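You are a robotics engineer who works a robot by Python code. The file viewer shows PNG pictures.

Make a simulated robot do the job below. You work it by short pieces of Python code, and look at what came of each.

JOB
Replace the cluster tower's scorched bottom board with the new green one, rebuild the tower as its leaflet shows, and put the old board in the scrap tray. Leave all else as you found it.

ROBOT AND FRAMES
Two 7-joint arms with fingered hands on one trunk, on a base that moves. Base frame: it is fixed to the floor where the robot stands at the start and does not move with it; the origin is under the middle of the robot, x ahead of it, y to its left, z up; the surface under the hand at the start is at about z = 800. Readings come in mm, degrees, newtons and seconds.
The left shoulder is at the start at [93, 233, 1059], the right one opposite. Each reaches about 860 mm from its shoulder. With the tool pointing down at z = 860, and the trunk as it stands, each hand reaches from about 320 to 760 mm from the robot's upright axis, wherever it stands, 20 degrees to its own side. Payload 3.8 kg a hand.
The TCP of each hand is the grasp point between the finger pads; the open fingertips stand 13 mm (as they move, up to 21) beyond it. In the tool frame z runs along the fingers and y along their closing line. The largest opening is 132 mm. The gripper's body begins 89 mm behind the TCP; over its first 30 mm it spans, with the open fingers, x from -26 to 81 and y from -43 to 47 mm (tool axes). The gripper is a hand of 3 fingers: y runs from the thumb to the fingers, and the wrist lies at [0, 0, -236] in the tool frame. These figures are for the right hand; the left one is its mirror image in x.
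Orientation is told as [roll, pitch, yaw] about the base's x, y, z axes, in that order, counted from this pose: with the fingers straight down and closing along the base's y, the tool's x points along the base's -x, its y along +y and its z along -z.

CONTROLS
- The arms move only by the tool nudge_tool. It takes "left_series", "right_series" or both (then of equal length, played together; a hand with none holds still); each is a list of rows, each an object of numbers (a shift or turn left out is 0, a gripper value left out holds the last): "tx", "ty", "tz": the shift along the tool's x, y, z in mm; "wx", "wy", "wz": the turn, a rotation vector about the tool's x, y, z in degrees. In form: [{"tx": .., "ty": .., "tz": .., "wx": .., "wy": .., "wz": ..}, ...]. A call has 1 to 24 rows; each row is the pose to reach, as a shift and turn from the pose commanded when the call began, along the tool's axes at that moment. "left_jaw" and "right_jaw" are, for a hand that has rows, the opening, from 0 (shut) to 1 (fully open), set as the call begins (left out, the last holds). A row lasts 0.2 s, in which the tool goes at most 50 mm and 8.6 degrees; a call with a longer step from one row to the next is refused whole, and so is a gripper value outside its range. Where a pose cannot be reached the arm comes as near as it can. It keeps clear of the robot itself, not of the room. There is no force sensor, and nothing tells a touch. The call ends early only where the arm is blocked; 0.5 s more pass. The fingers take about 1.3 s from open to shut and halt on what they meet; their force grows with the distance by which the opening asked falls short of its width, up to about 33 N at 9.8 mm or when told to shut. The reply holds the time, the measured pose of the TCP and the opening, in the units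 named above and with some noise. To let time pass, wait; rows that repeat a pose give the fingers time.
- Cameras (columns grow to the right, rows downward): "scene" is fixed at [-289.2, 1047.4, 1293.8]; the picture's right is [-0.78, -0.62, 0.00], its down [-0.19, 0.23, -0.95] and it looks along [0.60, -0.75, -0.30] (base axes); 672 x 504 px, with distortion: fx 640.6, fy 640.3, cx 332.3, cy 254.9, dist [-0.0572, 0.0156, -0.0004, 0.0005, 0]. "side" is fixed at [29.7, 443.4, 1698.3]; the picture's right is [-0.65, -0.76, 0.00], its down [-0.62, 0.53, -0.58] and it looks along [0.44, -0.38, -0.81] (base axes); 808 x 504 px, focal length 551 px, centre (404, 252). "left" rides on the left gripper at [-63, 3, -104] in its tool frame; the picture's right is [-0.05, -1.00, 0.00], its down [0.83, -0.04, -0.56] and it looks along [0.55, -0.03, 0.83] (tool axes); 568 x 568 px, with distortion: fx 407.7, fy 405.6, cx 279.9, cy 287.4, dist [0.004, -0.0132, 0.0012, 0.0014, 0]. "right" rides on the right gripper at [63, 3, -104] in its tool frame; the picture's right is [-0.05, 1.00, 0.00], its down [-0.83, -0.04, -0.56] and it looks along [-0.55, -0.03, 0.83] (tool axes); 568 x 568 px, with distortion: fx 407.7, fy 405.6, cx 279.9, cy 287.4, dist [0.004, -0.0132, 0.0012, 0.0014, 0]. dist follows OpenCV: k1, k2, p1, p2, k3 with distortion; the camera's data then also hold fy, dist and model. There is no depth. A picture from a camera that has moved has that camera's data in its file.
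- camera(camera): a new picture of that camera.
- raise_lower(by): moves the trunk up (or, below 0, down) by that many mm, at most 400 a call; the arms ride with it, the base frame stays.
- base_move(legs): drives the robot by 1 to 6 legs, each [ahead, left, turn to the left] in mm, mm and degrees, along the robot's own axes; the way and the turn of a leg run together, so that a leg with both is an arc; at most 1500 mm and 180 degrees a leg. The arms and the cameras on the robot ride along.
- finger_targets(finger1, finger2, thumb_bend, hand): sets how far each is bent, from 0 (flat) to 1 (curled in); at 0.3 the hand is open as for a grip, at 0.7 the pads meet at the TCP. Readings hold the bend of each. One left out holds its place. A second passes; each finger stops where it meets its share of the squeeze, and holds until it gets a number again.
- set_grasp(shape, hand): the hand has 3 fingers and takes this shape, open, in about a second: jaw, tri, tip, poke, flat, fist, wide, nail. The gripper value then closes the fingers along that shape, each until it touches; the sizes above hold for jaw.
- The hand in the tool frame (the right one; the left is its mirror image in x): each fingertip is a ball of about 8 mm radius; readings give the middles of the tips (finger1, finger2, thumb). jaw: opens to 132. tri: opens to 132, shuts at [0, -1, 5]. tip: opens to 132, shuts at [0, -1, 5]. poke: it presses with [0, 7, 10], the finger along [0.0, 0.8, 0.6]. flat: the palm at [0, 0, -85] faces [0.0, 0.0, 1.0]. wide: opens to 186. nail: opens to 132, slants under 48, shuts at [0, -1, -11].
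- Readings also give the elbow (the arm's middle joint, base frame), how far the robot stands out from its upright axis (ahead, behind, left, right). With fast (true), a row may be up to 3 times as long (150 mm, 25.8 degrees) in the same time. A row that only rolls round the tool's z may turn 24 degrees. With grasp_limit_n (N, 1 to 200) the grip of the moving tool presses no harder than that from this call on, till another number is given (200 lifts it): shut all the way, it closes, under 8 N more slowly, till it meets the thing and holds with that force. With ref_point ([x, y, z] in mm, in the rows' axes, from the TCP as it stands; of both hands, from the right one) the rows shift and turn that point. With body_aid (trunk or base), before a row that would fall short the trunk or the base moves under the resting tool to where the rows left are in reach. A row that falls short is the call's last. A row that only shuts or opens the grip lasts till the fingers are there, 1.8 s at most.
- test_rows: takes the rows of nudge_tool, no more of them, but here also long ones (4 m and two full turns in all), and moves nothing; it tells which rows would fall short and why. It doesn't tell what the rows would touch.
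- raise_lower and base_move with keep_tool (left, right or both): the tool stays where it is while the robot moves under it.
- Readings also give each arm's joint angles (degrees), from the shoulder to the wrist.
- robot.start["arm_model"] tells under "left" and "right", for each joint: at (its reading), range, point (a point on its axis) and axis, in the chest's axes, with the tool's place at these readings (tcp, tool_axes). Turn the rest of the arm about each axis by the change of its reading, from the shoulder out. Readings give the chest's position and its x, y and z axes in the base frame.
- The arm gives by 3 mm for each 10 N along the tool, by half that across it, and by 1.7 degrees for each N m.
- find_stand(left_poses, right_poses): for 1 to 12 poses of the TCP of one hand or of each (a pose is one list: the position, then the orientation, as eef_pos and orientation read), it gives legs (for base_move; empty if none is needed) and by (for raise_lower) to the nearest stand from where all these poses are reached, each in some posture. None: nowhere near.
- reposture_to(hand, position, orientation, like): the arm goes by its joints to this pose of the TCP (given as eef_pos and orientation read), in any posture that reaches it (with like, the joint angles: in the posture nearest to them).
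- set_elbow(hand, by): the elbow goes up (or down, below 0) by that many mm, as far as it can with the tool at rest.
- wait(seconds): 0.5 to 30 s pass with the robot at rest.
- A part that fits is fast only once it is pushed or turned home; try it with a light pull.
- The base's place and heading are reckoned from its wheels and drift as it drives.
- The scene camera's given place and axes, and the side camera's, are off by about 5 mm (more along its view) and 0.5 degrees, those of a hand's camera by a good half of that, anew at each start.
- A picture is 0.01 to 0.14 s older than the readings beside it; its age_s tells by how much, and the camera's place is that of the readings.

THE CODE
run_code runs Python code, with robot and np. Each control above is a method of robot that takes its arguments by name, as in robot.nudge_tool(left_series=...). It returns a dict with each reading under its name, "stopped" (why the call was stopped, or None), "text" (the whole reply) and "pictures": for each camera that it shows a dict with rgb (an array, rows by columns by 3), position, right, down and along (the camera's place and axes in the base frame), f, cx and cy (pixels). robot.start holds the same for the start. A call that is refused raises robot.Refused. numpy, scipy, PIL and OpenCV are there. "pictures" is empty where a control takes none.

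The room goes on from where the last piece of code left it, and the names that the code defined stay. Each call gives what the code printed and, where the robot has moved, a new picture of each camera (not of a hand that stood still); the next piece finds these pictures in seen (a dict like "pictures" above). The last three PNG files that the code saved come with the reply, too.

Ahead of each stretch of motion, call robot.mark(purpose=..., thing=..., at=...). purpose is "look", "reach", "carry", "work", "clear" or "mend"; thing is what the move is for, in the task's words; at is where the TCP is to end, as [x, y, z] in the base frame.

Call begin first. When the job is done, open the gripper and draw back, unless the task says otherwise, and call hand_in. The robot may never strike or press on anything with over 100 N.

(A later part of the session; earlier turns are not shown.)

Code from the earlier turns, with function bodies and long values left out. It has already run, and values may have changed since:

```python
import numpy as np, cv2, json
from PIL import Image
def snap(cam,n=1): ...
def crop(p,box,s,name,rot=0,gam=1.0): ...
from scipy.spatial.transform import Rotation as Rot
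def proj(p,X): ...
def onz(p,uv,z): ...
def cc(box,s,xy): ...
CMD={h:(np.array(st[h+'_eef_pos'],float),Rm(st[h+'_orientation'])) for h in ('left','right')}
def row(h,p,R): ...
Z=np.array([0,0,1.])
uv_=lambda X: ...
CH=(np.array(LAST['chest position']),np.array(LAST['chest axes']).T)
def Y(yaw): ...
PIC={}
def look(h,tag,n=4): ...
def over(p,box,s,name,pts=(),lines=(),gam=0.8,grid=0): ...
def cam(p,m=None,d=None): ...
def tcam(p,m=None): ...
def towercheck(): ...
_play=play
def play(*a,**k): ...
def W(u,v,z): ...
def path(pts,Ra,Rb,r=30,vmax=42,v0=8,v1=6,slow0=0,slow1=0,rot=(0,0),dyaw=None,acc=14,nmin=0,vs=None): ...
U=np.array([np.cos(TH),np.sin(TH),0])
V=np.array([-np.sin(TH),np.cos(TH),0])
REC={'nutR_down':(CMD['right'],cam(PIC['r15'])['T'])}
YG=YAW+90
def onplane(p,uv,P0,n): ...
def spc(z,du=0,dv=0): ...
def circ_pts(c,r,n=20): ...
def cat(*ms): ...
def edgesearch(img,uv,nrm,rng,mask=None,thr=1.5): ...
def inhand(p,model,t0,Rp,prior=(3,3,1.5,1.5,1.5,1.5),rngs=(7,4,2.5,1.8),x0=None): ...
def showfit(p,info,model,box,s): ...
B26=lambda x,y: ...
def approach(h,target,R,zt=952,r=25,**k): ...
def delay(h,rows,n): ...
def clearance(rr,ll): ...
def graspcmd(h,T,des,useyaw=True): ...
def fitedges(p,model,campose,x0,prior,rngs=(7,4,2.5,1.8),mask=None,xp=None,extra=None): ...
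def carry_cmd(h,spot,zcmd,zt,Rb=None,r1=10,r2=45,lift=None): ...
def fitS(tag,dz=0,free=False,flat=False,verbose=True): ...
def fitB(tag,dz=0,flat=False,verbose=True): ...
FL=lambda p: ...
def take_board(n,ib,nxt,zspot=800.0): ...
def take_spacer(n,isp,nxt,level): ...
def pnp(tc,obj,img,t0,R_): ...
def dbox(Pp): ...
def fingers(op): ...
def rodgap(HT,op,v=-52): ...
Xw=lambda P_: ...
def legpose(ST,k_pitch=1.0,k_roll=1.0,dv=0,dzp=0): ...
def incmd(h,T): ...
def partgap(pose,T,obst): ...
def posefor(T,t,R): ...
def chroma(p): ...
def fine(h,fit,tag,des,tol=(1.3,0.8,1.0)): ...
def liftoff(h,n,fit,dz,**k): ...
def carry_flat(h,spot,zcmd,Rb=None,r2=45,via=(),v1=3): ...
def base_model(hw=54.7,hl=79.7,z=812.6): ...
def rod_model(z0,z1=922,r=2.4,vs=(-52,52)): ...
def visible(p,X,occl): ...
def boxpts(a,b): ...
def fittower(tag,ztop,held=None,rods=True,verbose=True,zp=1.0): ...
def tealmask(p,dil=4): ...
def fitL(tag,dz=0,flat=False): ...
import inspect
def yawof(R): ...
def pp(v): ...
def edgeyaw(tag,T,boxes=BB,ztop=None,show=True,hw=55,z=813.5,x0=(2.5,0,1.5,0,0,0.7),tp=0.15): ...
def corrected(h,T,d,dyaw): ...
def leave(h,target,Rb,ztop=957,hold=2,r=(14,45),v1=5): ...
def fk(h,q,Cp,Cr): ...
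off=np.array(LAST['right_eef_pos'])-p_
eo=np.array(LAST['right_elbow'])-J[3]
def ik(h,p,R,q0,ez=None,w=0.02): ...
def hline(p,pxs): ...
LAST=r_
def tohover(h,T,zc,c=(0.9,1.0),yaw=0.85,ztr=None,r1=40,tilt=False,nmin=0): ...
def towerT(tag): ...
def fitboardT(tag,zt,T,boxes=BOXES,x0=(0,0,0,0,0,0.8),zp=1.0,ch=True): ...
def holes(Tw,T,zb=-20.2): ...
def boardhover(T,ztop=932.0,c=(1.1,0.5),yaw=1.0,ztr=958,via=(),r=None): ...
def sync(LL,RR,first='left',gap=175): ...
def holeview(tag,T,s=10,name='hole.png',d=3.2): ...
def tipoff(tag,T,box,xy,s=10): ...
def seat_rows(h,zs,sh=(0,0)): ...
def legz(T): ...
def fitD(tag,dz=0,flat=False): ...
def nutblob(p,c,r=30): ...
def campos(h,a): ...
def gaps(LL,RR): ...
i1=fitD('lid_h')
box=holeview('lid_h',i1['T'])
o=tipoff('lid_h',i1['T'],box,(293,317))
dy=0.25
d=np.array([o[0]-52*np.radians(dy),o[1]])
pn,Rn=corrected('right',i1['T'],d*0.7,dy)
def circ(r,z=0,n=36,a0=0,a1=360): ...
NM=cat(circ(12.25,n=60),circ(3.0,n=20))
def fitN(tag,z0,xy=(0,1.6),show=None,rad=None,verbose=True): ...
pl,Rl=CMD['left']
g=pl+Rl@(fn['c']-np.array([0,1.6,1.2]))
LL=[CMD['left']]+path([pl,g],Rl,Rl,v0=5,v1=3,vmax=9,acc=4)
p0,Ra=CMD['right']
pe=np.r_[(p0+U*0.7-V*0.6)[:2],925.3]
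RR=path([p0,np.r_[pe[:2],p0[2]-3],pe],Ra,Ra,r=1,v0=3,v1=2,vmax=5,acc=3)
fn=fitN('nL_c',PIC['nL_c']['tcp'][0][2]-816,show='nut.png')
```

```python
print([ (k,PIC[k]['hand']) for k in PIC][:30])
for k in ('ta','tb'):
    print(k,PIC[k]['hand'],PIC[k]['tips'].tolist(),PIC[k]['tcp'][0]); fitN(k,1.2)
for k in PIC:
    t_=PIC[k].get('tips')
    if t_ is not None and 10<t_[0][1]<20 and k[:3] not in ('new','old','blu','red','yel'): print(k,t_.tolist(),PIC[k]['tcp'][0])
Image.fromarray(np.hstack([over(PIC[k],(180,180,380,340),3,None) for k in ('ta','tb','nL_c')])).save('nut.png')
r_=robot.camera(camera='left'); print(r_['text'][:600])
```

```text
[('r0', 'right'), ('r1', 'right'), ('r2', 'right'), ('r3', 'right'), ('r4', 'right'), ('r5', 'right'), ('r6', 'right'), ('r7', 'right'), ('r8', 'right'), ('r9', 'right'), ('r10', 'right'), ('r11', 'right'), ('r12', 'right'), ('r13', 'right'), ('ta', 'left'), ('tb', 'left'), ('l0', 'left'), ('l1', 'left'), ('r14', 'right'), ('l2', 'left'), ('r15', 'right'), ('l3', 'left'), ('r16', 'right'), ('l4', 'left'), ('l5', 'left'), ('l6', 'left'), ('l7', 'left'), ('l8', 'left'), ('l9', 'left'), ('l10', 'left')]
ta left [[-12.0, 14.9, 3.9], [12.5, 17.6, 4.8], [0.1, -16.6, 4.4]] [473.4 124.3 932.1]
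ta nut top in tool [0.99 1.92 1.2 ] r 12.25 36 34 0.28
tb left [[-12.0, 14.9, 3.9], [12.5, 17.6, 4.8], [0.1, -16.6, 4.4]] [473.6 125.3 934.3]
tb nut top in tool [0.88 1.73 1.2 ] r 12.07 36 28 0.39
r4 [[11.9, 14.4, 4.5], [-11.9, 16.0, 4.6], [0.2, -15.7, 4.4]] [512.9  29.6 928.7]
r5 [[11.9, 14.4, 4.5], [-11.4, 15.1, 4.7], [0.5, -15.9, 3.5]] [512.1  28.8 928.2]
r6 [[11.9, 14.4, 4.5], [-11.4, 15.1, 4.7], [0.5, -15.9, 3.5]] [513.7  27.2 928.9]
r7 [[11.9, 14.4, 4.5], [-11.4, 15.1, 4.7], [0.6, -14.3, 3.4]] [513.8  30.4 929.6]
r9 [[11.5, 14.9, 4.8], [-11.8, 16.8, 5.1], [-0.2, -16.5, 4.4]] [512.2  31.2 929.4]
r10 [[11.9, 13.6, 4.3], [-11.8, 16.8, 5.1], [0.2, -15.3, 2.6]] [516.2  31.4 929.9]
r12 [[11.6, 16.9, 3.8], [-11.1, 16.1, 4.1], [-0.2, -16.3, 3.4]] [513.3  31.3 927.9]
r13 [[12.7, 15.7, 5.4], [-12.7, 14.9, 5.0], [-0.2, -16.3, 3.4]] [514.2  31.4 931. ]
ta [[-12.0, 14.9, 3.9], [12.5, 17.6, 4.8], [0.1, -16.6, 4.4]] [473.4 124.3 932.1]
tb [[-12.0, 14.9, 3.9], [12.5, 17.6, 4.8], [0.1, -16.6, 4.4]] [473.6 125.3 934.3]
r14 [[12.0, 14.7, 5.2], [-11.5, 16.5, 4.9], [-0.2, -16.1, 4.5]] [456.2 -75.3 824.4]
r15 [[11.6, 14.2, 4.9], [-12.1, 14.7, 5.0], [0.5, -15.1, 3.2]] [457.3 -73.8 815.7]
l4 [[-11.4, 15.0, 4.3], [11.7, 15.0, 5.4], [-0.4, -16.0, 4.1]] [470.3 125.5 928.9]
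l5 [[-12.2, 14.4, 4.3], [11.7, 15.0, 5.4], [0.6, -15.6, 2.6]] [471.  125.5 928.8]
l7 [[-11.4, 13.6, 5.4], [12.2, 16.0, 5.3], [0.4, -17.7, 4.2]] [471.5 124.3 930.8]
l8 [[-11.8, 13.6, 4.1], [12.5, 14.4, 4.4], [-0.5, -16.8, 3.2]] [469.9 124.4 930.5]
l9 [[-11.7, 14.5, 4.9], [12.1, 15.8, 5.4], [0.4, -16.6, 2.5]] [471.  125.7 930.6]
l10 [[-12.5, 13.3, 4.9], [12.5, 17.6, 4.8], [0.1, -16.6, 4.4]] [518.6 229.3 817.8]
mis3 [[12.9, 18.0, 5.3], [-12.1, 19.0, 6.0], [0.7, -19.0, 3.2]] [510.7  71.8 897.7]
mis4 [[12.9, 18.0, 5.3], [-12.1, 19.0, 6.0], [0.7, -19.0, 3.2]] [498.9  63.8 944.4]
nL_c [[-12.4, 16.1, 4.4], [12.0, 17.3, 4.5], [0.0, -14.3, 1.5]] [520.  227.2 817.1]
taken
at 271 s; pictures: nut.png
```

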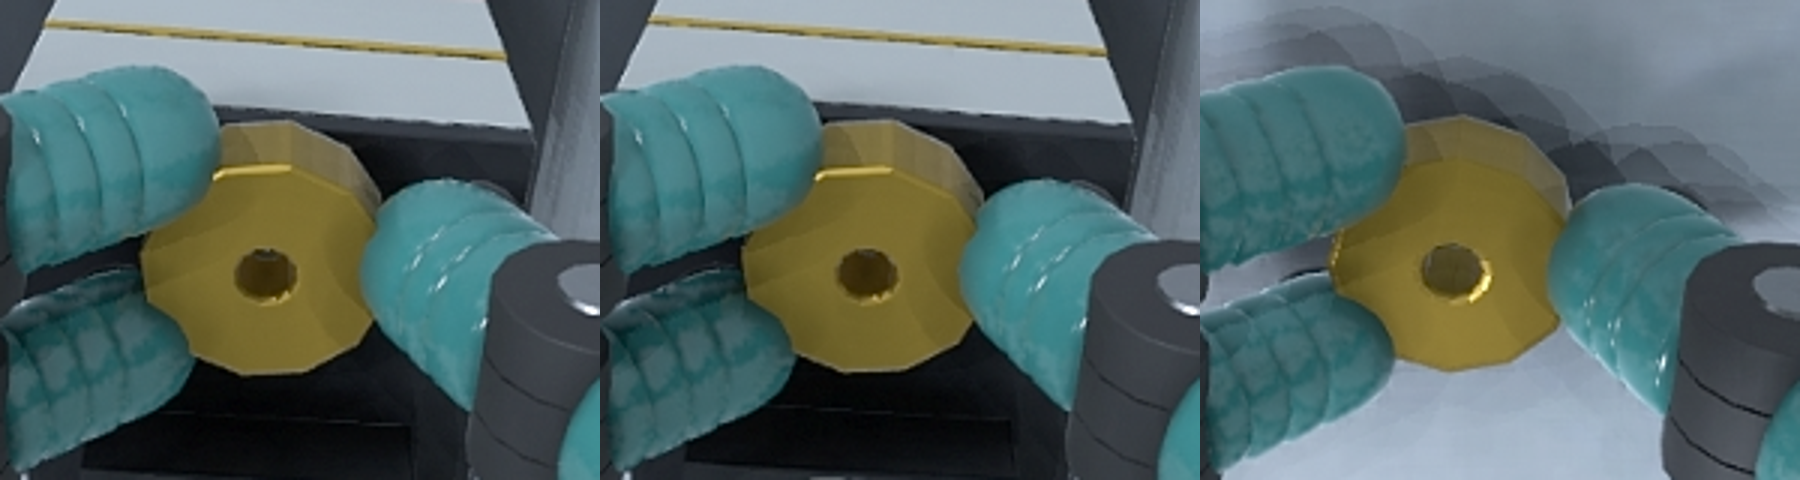

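```python
REC['lid']['seat']=CMD['right']
RHr=Rot.from_rotvec(U*np.radians(35)).as_matrix()@Y(YG+0.85); pHr=W(1.0,-50.5,904)
pr_,Rr=CMD['right']
RR=[(pr_,Rr)]*2+path([pr_,W(0.5,-40,925),pHr],Rr,RHr,r=12,v0=6,v1=3,vmax=16,acc=5)
pl,Rl=CMD['left']; offL=np.array([0.4,2.9,0]); Re=Y(200); pe=W(0.2,52.8,946.8)-Re@offL
LL=path([pl,np.r_[pl[:2],958],np.r_[pe[:2],958],pe],Rl,Re,r=[45,7],v0=5,v1=3,slow0=3,slow1=4,rot=(10,8),dyaw=150)
print(len(LL),len(RR),gaps(LL,RR))
print(np.hstack([np.array([np.r_[uv_(a[0]),yawof(a[1])] for a in (X+[X[-1]]*30)[:max(len(LL),len(RR))]]).round(0) for X in (LL,RR)]))
n=max(len(LL),len(RR)); t_=robot.test_rows(left_series=[row('left',*a) for a in (LL+[LL[-1]]*n)[:n]],right_series=[row('right',*a) for a in (RR+[RR[-1]]*n)[:n]])['text']; print(t_)
sw=[(W(0.2,52.8,929),Y(y)) for y in range(200,-141,-20)]; print(gaps(sw,[RR[-1]]))
Cp,Cr=CH; q0=np.array(LAST['right_joint angles']); print(ik('right',pHr,RHr,q0))
```

```text
22 8 [ 57.  58.  75.  96. 114. 130. 136. 137. 137. 137. 134. 128. 120. 111. 101.  92.  83.  74.  66.  58.  56.  55.]
[[  85.  128.  822.   50.   -0.    0.  925.  115.]
 [  85.  128.  835.   55.   -0.    0.  925.  115.]
 [  85.  128.  847.   63.   -0.   -8.  925.  115.]
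 [  85.  128.  859.   71.    0.  -20.  925.  115.]
 [  85.  128.  871.   79.    0.  -33.  924.  115.]
 [  85.  128.  883.   87.    1.  -44.  917.  115.]
 [  85.  128.  895.   95.    1.  -48.  908.  115.]
 [  85.  128.  907.  103.    1.  -51.  904.  115.]
 [  85.  128.  919.  111.    1.  -51.  904.  115.]
 [  83.  126.  931.  119.    1.  -51.  904.  115.]
 [  79.  123.  942.  128.    1.  -51.  904.  115.]
 [  73.  117.  951.  136.    1.  -51.  904.  115.]
 [  64.  110.  956.  144.    1.  -51.  904.  115.]
 [  55.  103.  958.  152.    1.  -51.  904.  115.]
 [  46.   95.  958.  160.    1.  -51.  904.  115.]
 [  37.   87.  958.  168.    1.  -51.  904.  115.]
 [  28.   79.  958.  176.    1.  -51.  904.  115.]
 [  18.   71.  958. -176.    1.  -51.  904.  115.]
 [   9.   63.  958. -168.    1.  -51.  904.  115.]
 [   1.   56.  955. -160.    1.  -51.  904.  115.]
 [  -0.   56.  950. -160.    1.  -51.  904.  115.]
 [  -0.   56.  947. -160.    1.  -51.  904.  115.]]
every row is in reach
left fingertips at the last pose, as now bent (base frame): [[465.0, 108.0, 944.0], [487.0, 115.0, 944.0], [466.0, 140.0, 946.0]]
right fingertips at the last pose, as now bent (base frame): [[495.0, 13.0, 892.0], [487.0, 31.0, 906.0], [538.0, 43.0, 900.0]]
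[46. 46. 46. 46. 46. 46. 46. 46. 46. 46. 46. 46. 46. 42. 43. 46. 46. 46.]
(array([ 129.2 ,   84.81,  -97.89,  122.78,  123.83,  -46.86, -129.28]), array([-160.12, -428.46, 1158.7 ]))
at 271 s; pictures: scene, side
```

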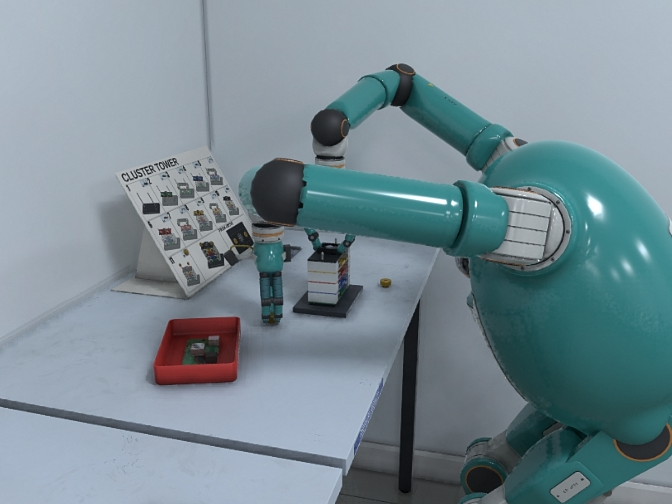

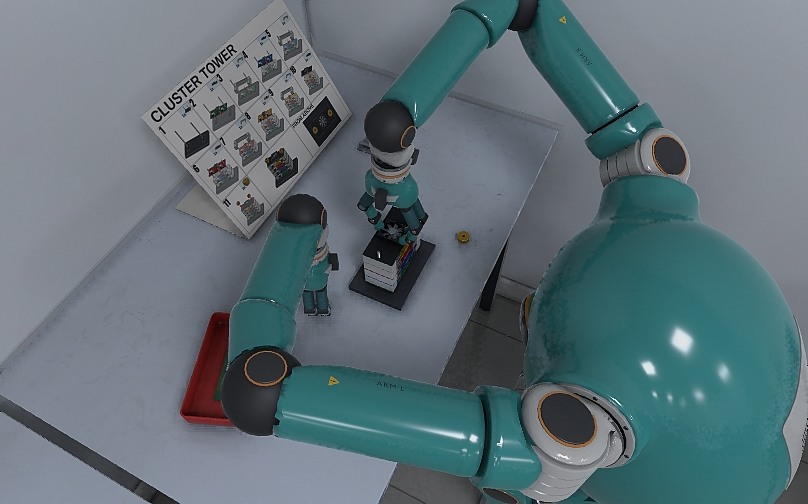

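```python
robot.mark(purpose='carry',thing='left thumb nut to its rod',at=[float(x) for x in LL[-1][0]])
play(left=LL,right=RR,rj=0.54,tag='carry'); print('elbow',uv_(np.array(LAST['right_elbow'])))
look('left','nL_h',4); look('right','nL_hs',4)
fn=fitN('nL_h',1.2,xy=(0.4,2.9),show='nut.png')
crop(PIC['nL_h'],(130,130,430,430),3,'a.png',gam=0.6)
c=np.round(proj(cam(PIC['nL_hs']),W(0,52,930))).astype(int); print(c); crop(PIC['nL_hs'],(c[0]-60,c[1]-60,c[0]+60,c[1]+60),7,'b.png',gam=0.7)
```

```text
carry right t 276.2 pos [514.5  31.6 902.6] ori [-0.5, -34.8, 114.5] err [-0.09  1.34 -1.4 ] [-0.21 -0.01 -0.17] w 71.0 tips [[12.0, 43.7, 4.9], [-11.6, 41.9, 5.2], [-0.2, -45.4, 3.8]] q [128.1, 84.7, -96.5, 122.6, 123.3, -47.5, -128.6]
carry left t 276.2 pos [469.  126.6 945.9] ori [0.1, -0.1, -160.1] err [-1.98 -0.52 -0.9 ] [-0.13  0.06 -0.1 ] w 13.6 tips [[-12.9, 15.0, 4.6], [12.4, 13.1, 5.4], [0.0, -16.1, 4.7]] q [149.4, 46.9, -99.9, 103.4, -58.9, 75.3, 165.2]
elbow [-158.32 -430.57 1157.2 ]
nL_h nut top in tool [1.64 0.8  1.2 ] r 13.25 12 8 0.2
[287 399]
at 276 s; pictures: scene, right, left, side, nut.png, a.png, b.png
```

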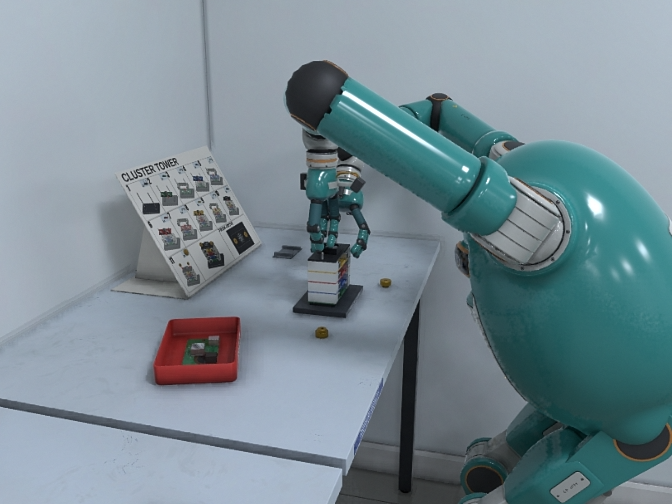

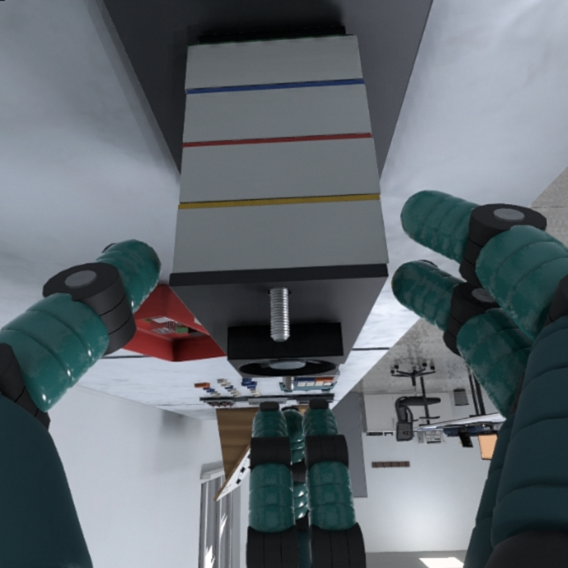

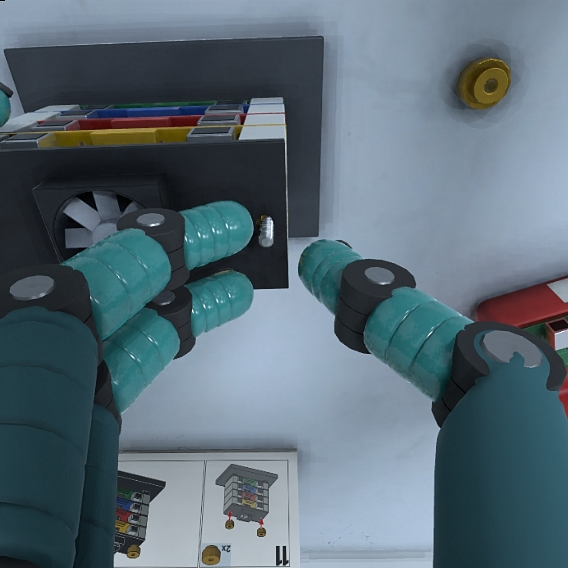

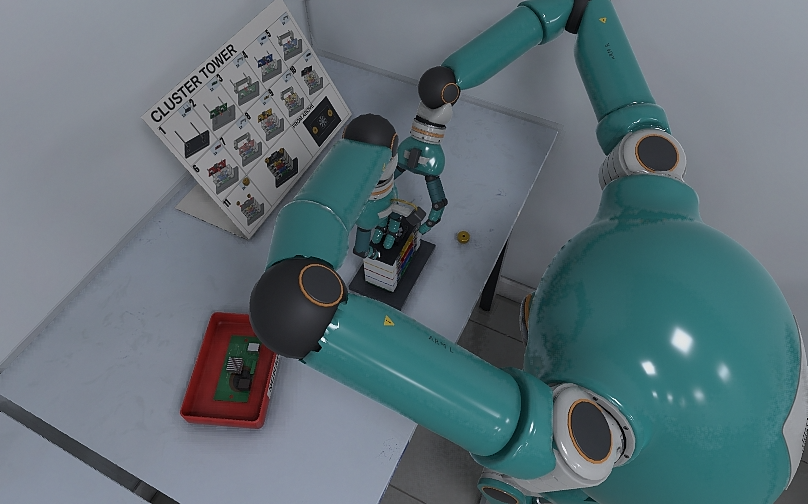

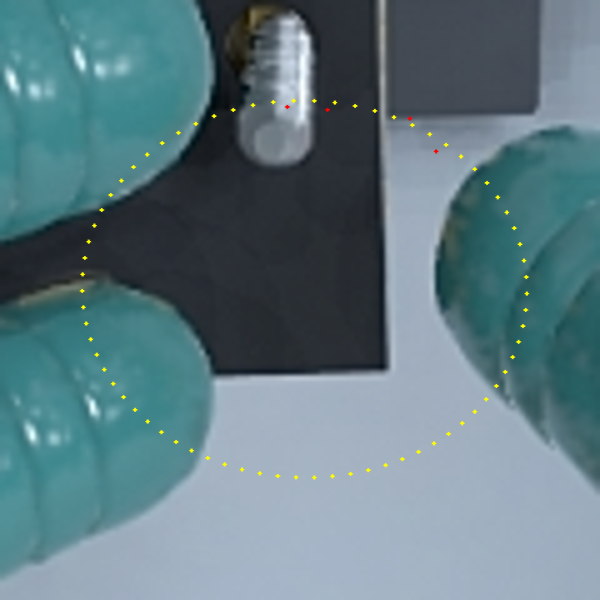

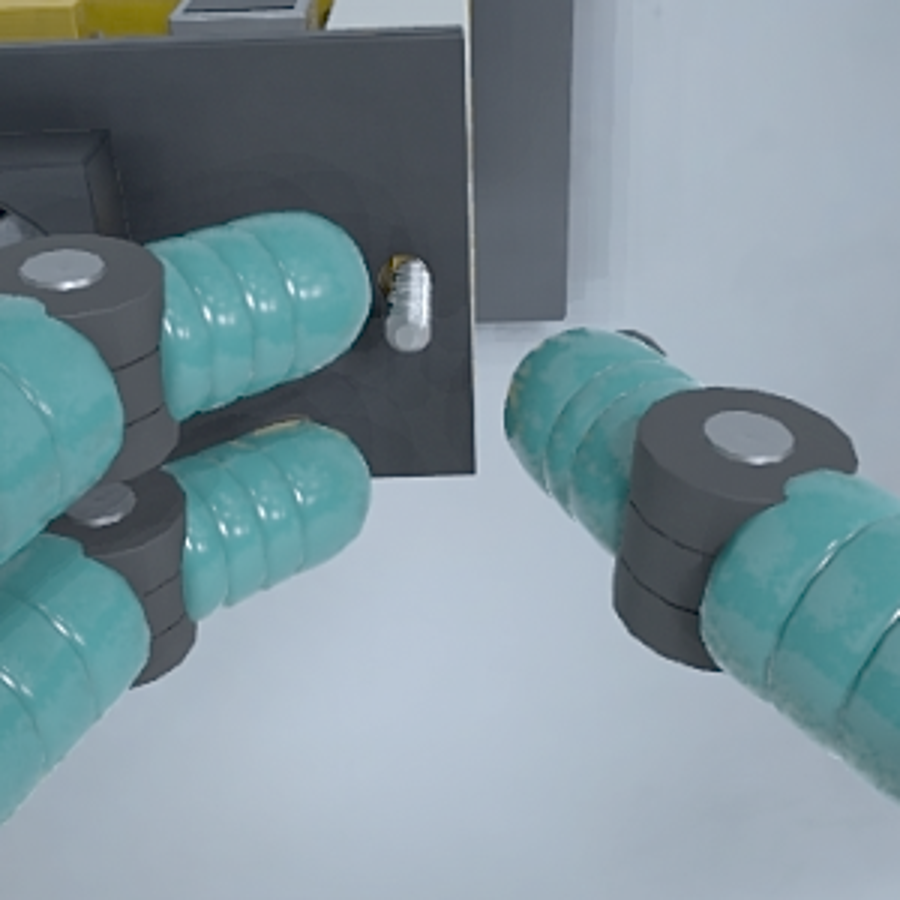

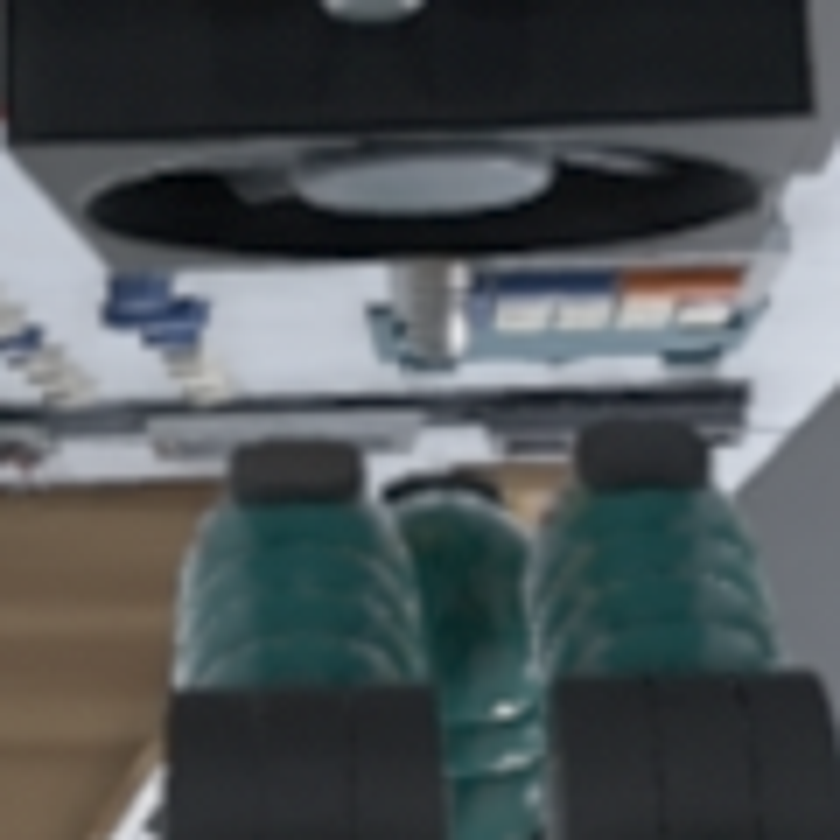

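```python
q=cam(PIC['nL_h']); crop(PIC['nL_h'],(445,45,525,125),8,'a.png',gam=0.7); crop(PIC['nL_h'],(110,445,310,568),5,'b.png',rot=180,gam=0.8)
s2=snap('side',4); sc=snap('scene',6); crop(sc,(301,315,341,350),16,'nut.png',gam=0.8)
print(uv_(onz(q,(491,87),816)), uv_(onz(sc,(321.5,330),812)))
towercheck()
```

```text
[-32.66 166.06 816.  ] [-30.48 171.3  812.  ]
[('side FL', array([1.57, 0.21], dtype=float32), 0.7), ('side NL', array([ 0.36, -1.14], dtype=float32), 0.92), ('side NR', array([-0.7 , -0.53], dtype=float32), 0.99), ('scene FL', array([0.05, 0.07], dtype=float32), 0.99), ('scene NL', array([-0.06, -0.09], dtype=float32), 0.99), ('scene NR', array([-0.84, -0.15], dtype=float32), 0.99)]
at 276 s; pictures: a.png, b.png, nut.png
```

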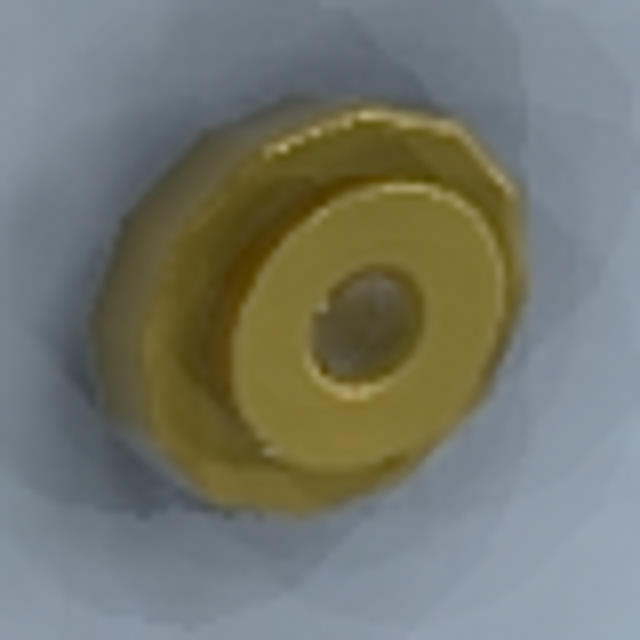

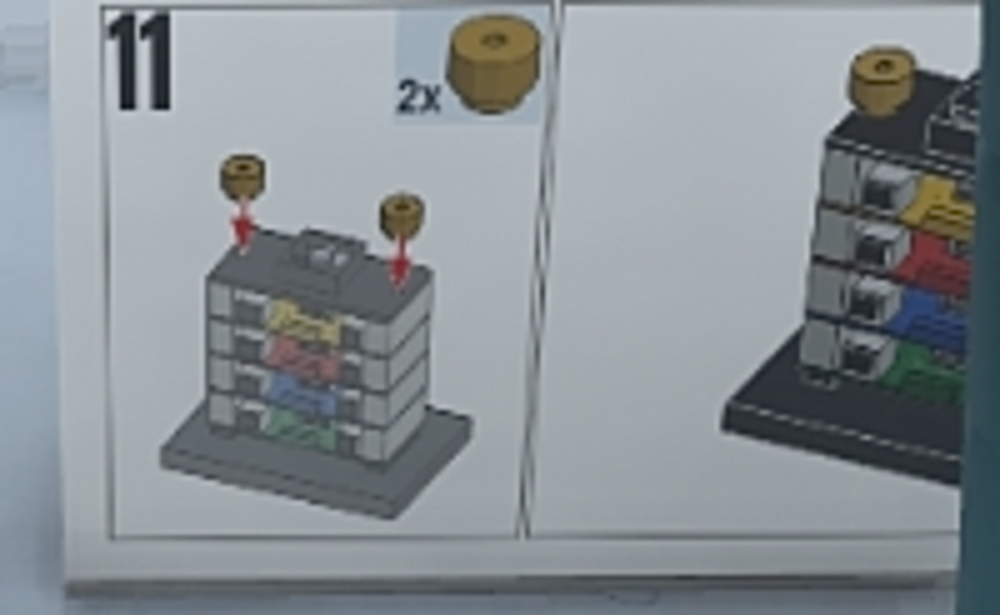

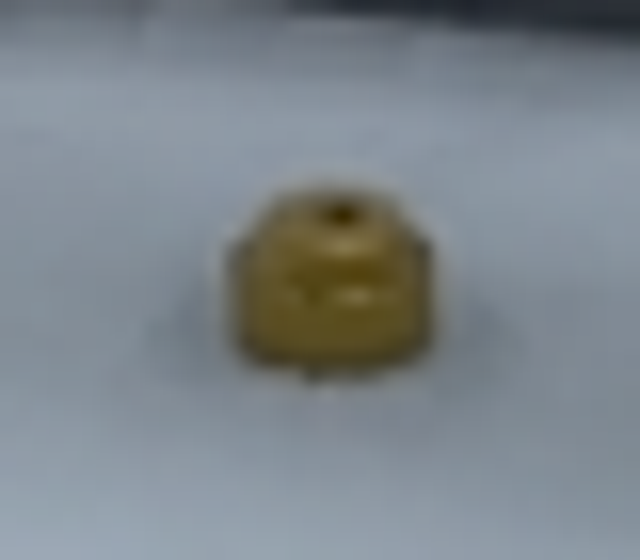

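```python
N0=onz(q,cc((445,45),8,(367,328)),816); print(uv_(N0))
vx=[cc((445,45),8,x) for x in ((365,103),(457,120),(521,194),(305,519),(210,503))]
for z in (809,810,811,812):
    P_=onz(q,vx,z)-N0; print(z,np.linalg.norm(P_[:,:2],axis=1).round(1),(np.degrees(np.arctan2(P_[:,1],P_[:,0]))%30).round(0))
nk=[cc((445,45),8,x) for x in ((232,355),(410,183),(505,290),(335,472),(285,235),(465,395))]
print('neck r',np.linalg.norm((onz(q,nk,816)-N0)[:,:2],axis=1))
lo=[cc((445,45),8,x) for x in ((92,335),(125,222),(205,135),(290,97))]; P_=onz(q,lo,800)-N0; print('foot',np.linalg.norm(P_[:,:2],axis=1).round(1),(np.degrees(np.arctan2(P_[:,1],P_[:,0]))%30).round(0))
```

```text
[-33.34 165.59 816.  ]
809 [12.3 12.7 13.2 13.  12.5] [25. 26. 25.  3.  2.]
810 [12.4 12.5 12.8 12.7 12.5] [27. 28. 27.  2.  0.]
811 [12.5 12.4 12.4 12.5 12.5] [29.  0. 29. 30. 28.]
812 [12.6 12.3 12.1 12.3 12.6] [ 1.  3.  0. 27. 26.]
neck r [8.42 8.33 8.51 8.63 8.58 8.45]
foot [11.5 11.6 11.7 12.1] [ 5. 30. 27. 30.]
at 276 s; pictures: none, as the robot has not moved
```

```python
PA=44.5; aP=np.array([np.cos(np.radians(PA)),np.sin(np.radians(PA)),0]); eP=np.cross(Z,aP)   # pinch axis, and the way the wrist leans
PT=np.array([6.0,-0.2,4.5])     # pinch middle in the tool frame
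def pinchpose(c,tilt,pa=None):
    pa=PA if pa is None else pa; a=np.array([np.cos(np.radians(pa)),np.sin(np.radians(pa)),0]); e=np.cross(Z,a)
    R0=Y(pa-107.6); d=R0@np.array([12,38,1.05]); d/=np.linalg.norm(d)
    R0=Rot.align_vectors([a],[d])[0].as_matrix()@R0
    R=Rot.from_rotvec(-a*np.radians(tilt)).as_matrix()@R0
    return np.array(c,float)-R@PT,R
for tl in (0,36,66,72,76):
    zc=8.3 if tl==0 else 14.4
    p_,R_=pinchpose(np.r_[N0[:2],800+zc],tl)
    pts={'A':((12,19,5),8),'B':((-12,17,5),8),'thumb':((0,-19,4),8),'wrist':((0,0,-236),45),'flange':((0,0,-170),36)}
    low={k:round((p_+R_@np.array(v[0]))[2]-v[1]-800,1) for k,v in pts.items()}
    for k,b in {'thk':((-13,-62,-75),(13,-35,-35)),'fk':((-26,35,-75),(26,62,-35)),'body':((-28,-46,-138),(28,46,-85))}.items(): low[k]=round((p_+boxpts(*b)@R_.T)[:,2].min()-800,1)
    print(tl,uv_(p_).round(0),'wrist',uv_(p_+R_@np.array([0,0,-236])).round(0),low)
pl,Rl=CMD['left']; pp_,Rp_=pinchpose(np.r_[N0[:2],834],0)
y1=200-6*23.5
LL=[(pl+Z*0.8*k,Y(200-23.5*k)) for k in range(1,7)]
LL+=path([LL[-1][0],W(0,62,956),np.r_[pp_[:2],956],pp_],Y(y1),Rp_,r=[4,55],v0=6,v1=5,dyaw=yawof(Rp_)-y1,rot=(0,6))
print(len(LL),gaps(LL,[CMD['right']])); print(np.array([np.r_[uv_(a[0]),yawof(a[1])] for a in LL]).round(0))
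TT=[LL[2],LL[5],LL[12],LL[-1]]+[pinchpose(np.r_[N0[:2],z],t) for z,t in ((808.3,0),(825,20),(825,45),(814.4,72))]
print(robot.test_rows(left_series=[row('left',*a) for a in TT])['text'])
```

```text
0 [-33. 160. 813.] wrist [ -39.  157. 1049.] {'A': np.float64(0.3), 'B': np.float64(0.1), 'thumb': np.float64(0.3), 'wrist': np.float64(203.7), 'flange': np.float64(146.7), 'thk': np.float64(46.1), 'fk': np.float64(48.4), 'body': np.float64(96.3)}
36 [-34. 163. 821.] wrist [ -89.  290. 1012.] {'A': np.float64(6.5), 'B': np.float64(19.4), 'thumb': np.float64(6.4), 'wrist': np.float64(167.3), 'flange': np.float64(122.9), 'thk': np.float64(30.3), 'fk': np.float64(42.2), 'body': np.float64(65.6)}
66 [-36. 167. 821.] wrist [-118.  366.  917.] {'A': np.float64(6.5), 'B': np.float64(26.7), 'thumb': np.float64(6.4), 'wrist': np.float64(72.5), 'flange': np.float64(54.6), 'thk': np.float64(6.8), 'fk': np.float64(23.1), 'body': np.float64(18.6)}
72 [-36. 167. 821.] wrist [-121.  375.  894.] {'A': np.float64(6.5), 'B': np.float64(27.6), 'thumb': np.float64(6.5), 'wrist': np.float64(49.2), 'flange': np.float64(37.8), 'thk': np.float64(2.1), 'fk': np.float64(18.9), 'body': np.float64(8.7)}
76 [-36. 168. 821.] wrist [-123.  379.  878.] {'A': np.float64(6.5), 'B': np.float64(28.0), 'thumb': np.float64(6.5), 'wrist': np.float64(33.2), 'flange': np.float64(26.2), 'thk': np.float64(-0.9), 'fk': np.float64(16.0), 'body': np.float64(2.1)}
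22 [ 55.  55.  55.  56.  56.  56.  67.  79.  91. 103. 115. 127. 138. 145. 150. 150. 138. 127. 117. 110. 105. 102.]
[[ -0.  56. 948. 176.]
 [ -0.  56. 948. 153.]
 [ -0.  56. 949. 130.]
 [ -0.  56. 950. 106.]
 [ -0.  56. 951.  82.]
 [ -0.  56. 952.  59.]
 [ -1.  66. 956.  52.]
 [ -5.  78. 956.  44.]
 [-10.  91. 956.  36.]
 [-14. 103. 956.  28.]
 [-18. 116. 956.  20.]
 [-22. 128. 954.  12.]
 [-26. 140. 949.   4.]
 [-29. 149. 940.  -4.]
 [-32. 155. 928. -12.]
 [-33. 158. 915. -20.]
 [-33. 160. 902. -28.]
 [-33. 160. 889. -36.]
 [-33. 160. 876. -44.]
 [-33. 160. 862. -52.]
 [-33. 160. 849. -60.]
 [-33. 160. 838. -63.]]
left hand would fall short: row 3, 4, 5, 6, 7, 8 (row 3: joint 1, 7 at its end (1 is at the shoulder); short by 42.0 mm and 144.0 degrees; another posture of the arm reaches the last pose; with body_aid the robot looks for a place from which the rows are in reach)
left fingertips at the last pose, as now bent (base frame): [[407.0, 215.0, 836.0], [406.0, 225.0, 814.0], [384.0, 202.0, 816.0]]
at 276 s; pictures: scene, side
```

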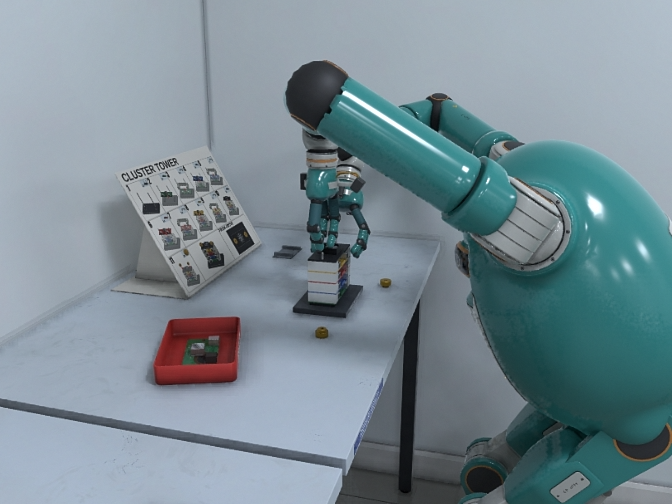

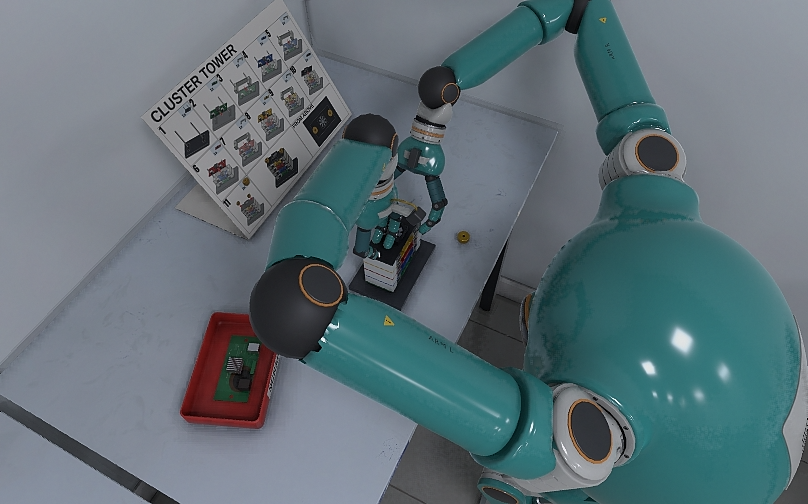

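```python
print(robot.test_rows(left_series=[row('left',*a) for a in LL])['text'])
Cp,Cr=CH; qL=np.array([112.6,63.6,-78.3,121.6,-87.0,83.5,-96.4]); off0,eo0=off.copy(),eo.copy(); off=np.zeros(3); eo=np.zeros(3)
print(robot.start['arm_model']['left']['range'])
for tl in (0,24,48,60,70):
    p_,R_=pinchpose(np.r_[N0[:2],814.4],tl); qL,e_=ik('left',p_,R_,qL); print(tl,qL.round(0),e_.round(0))
crop(seen['scene'],(270,150,400,290),7,'a.png',gam=0.8)
```

```text
left hand would fall short: row 12, 13, 14, 15, 16, 17, 18, 19, 20, 21, 22 (row 12: joint 1, 7 at its end (1 is at the shoulder); short by 6.0 mm and 152.0 degrees; another posture of the arm reaches the last pose; with body_aid the robot looks for a place from which the rows are in reach)
left fingertips at the last pose, as now bent (base frame): [[417.0, 205.0, 835.0], [406.0, 226.0, 835.0], [384.0, 201.0, 835.0]]
[[-66.0, 170.0], [-23.0, 147.0], [-147.0, 147.0], [2.0, 144.0], [-164.0, 164.0], [-115.0, 115.0], [-172.0, 172.0]]
0 [113.  62. -79. 126. -89.  84. -87.] [ -72.  453. 1090.]
24 [102.  80. -75. 138. -99.  58. -92.] [-144.  536. 1084.]
48 [  87.   94.  -77.  142. -111.   23.  -98.] [-218.  581. 1086.]
60 [  77.   97.  -76.  140. -118.    4. -100.] [-238.  590. 1077.]
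70 [  69.   95.  -77.  136. -119.  -10. -105.] [-243.  593. 1063.]
at 276 s; pictures: scene, side, a.png
```

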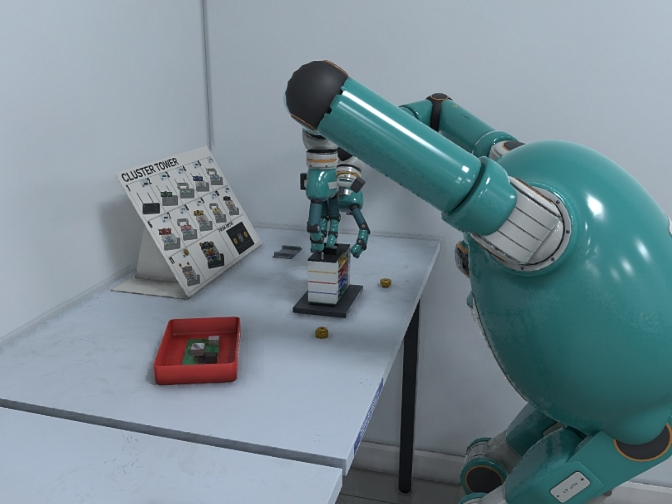

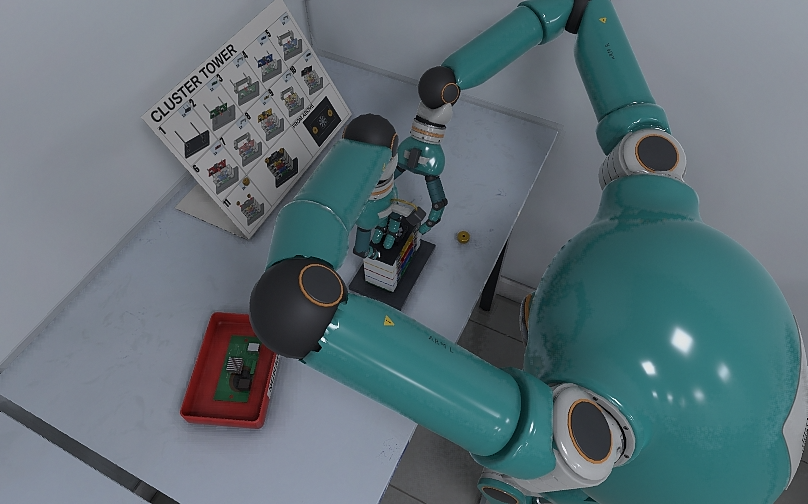

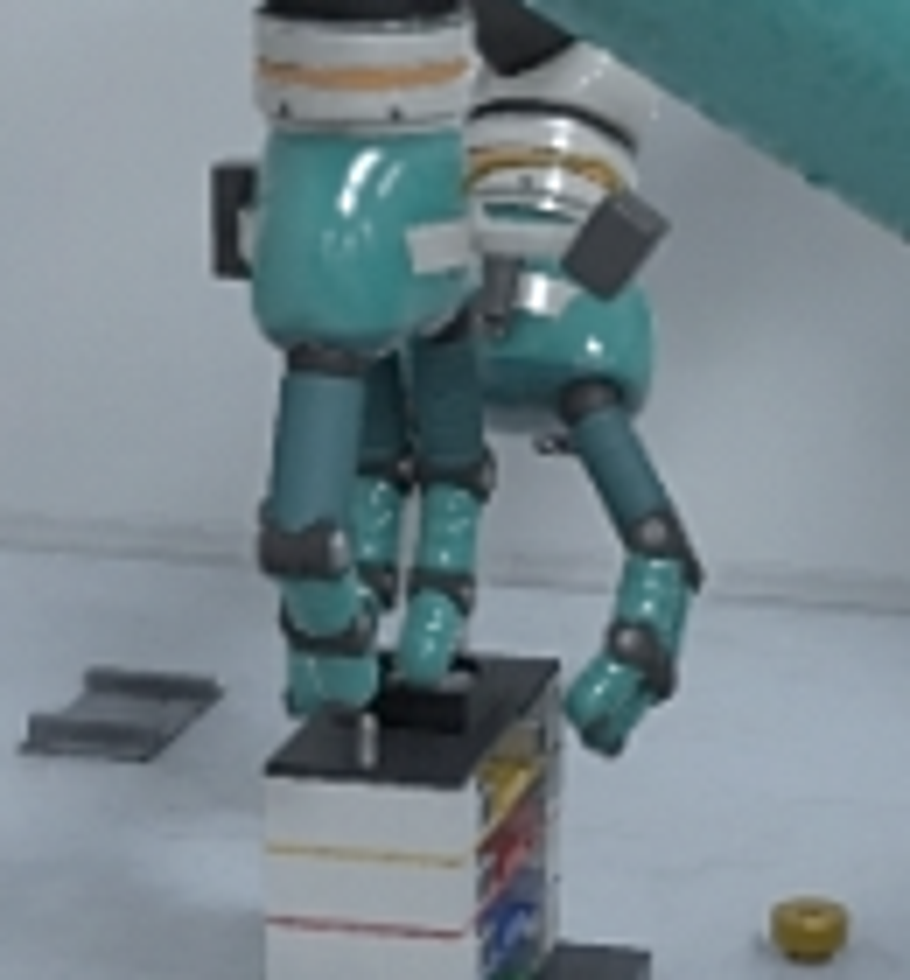

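```python
def unwrap(rows):
    prev=np.zeros(3)
    for r_ in rows:
        w=np.array([r_['wx'],r_['wy'],r_['wz']]); a=np.linalg.norm(w)
        if a>1e-6:
            w2=w*(1-360/a)
            if np.linalg.norm(w2-prev)<np.linalg.norm(w-prev): w=w2
        r_['wx'],r_['wy'],r_['wz']=map(float,w); prev=w
    return rows
def test(left=None,right=None):
    P_={h:v for h,v in (('left',left),('right',right)) if v}; n=max(len(v) for v in P_.values())
    return robot.test_rows(**{h+'_series':unwrap([row(h,*a) for a in (v+[v[-1]]*n)[:n]]) for h,v in P_.items()})['text']
TT=[LL[2],LL[5],LL[12],LL[-1]]+[pinchpose(np.r_[N0[:2],808.3],0)]+[pinchpose(W(u,v,z),t) for u,v,z,t in ((-25,168,820,20),(-12,174,820,45),(-5,178,814.4,70))]
print(test(left=LL)); print(test(left=TT))
tc=tcam(PIC['nL_g'])
for nm,tag,px in (('open distal','nL_g',(408,279)),('open middle','nL_g',(543,355)),('shut distal','nL_c',(379,278)),('shut middle','nL_c',(517,348))):
    print(nm,[onplane(tc,np.array(px,float),np.array([-h_,0,0]),np.array([1.,0,0])).round(1) for h_ in (10,12)])
for px in ((342,272),(415,277)): print(onplane(tc,np.array(px,float),np.array([-10.,0,0]),np.array([1.,0,0])))
```

```text
every row is in reach
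left fingertips at the last pose, as now bent (base frame): [[417.0, 205.0, 835.0], [406.0, 226.0, 835.0], [384.0, 201.0, 835.0]]
every row is in reach
left fingertips at the last pose, as now bent (base frame): [[428.0, 238.0, 836.0], [427.0, 248.0, 814.0], [405.0, 225.0, 816.0]]
open distal [array([-10. , -32.8, -17.4]), array([-12. , -31.4, -20.6])]
open middle [array([-10. , -52.4, -43.5]), array([-12. , -50.3, -45.7])]
shut distal [array([-10. , -25.5, -17.5]), array([-12. , -24.5, -20.7])]
shut middle [array([-10. , -48.1, -41.7]), array([-12. , -46.2, -44. ])]
[-10.   -16.62 -15.38]
[-10.   -34.81 -16.26]
at 276 s; pictures: scene, side
```

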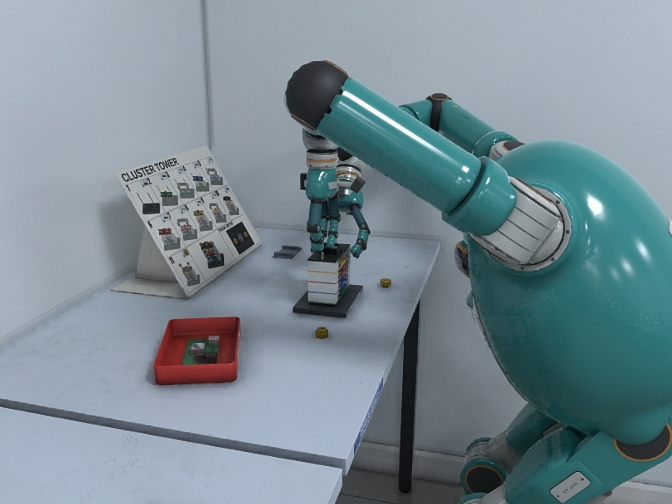

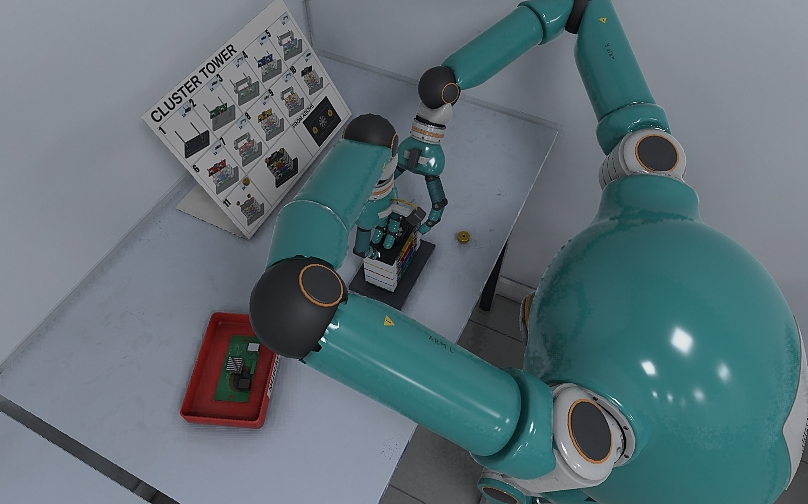

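```python
src=inspect.getsource(_play).replace("def play(","def _play(").replace("[row(h,*x) for x in v[a:b]]","unwrap([row(h,*x) for x in v[a:b]])"); exec(src)
robot.mark(purpose='mend',thing='thumb nut that slipped out and lies upside down',at=[float(x) for x in LL[-1][0]])
play(left=LL,lj=0.28,tag='mend')
look('left','f_pre',4); crop(PIC['f_pre'],(214,170,334,290),7,'a.png',gam=0.7)
```

```text
mend left t 281.0 pos [397.6 208.7 839.3] ori [1.5, 0.4, -63.2] err [-1.53 -0.3   0.84] [-0.02 -0.08 -0.18] w 37.2 tips [[-12.2, 25.4, 5.2], [12.1, 25.2, 5.1], [0.9, -27.3, 4.5]] q [113.0, 62.4, -74.7, 126.5, -86.8, 86.9, -87.2]
at 281 s; pictures: scene, left, side, a.png
```

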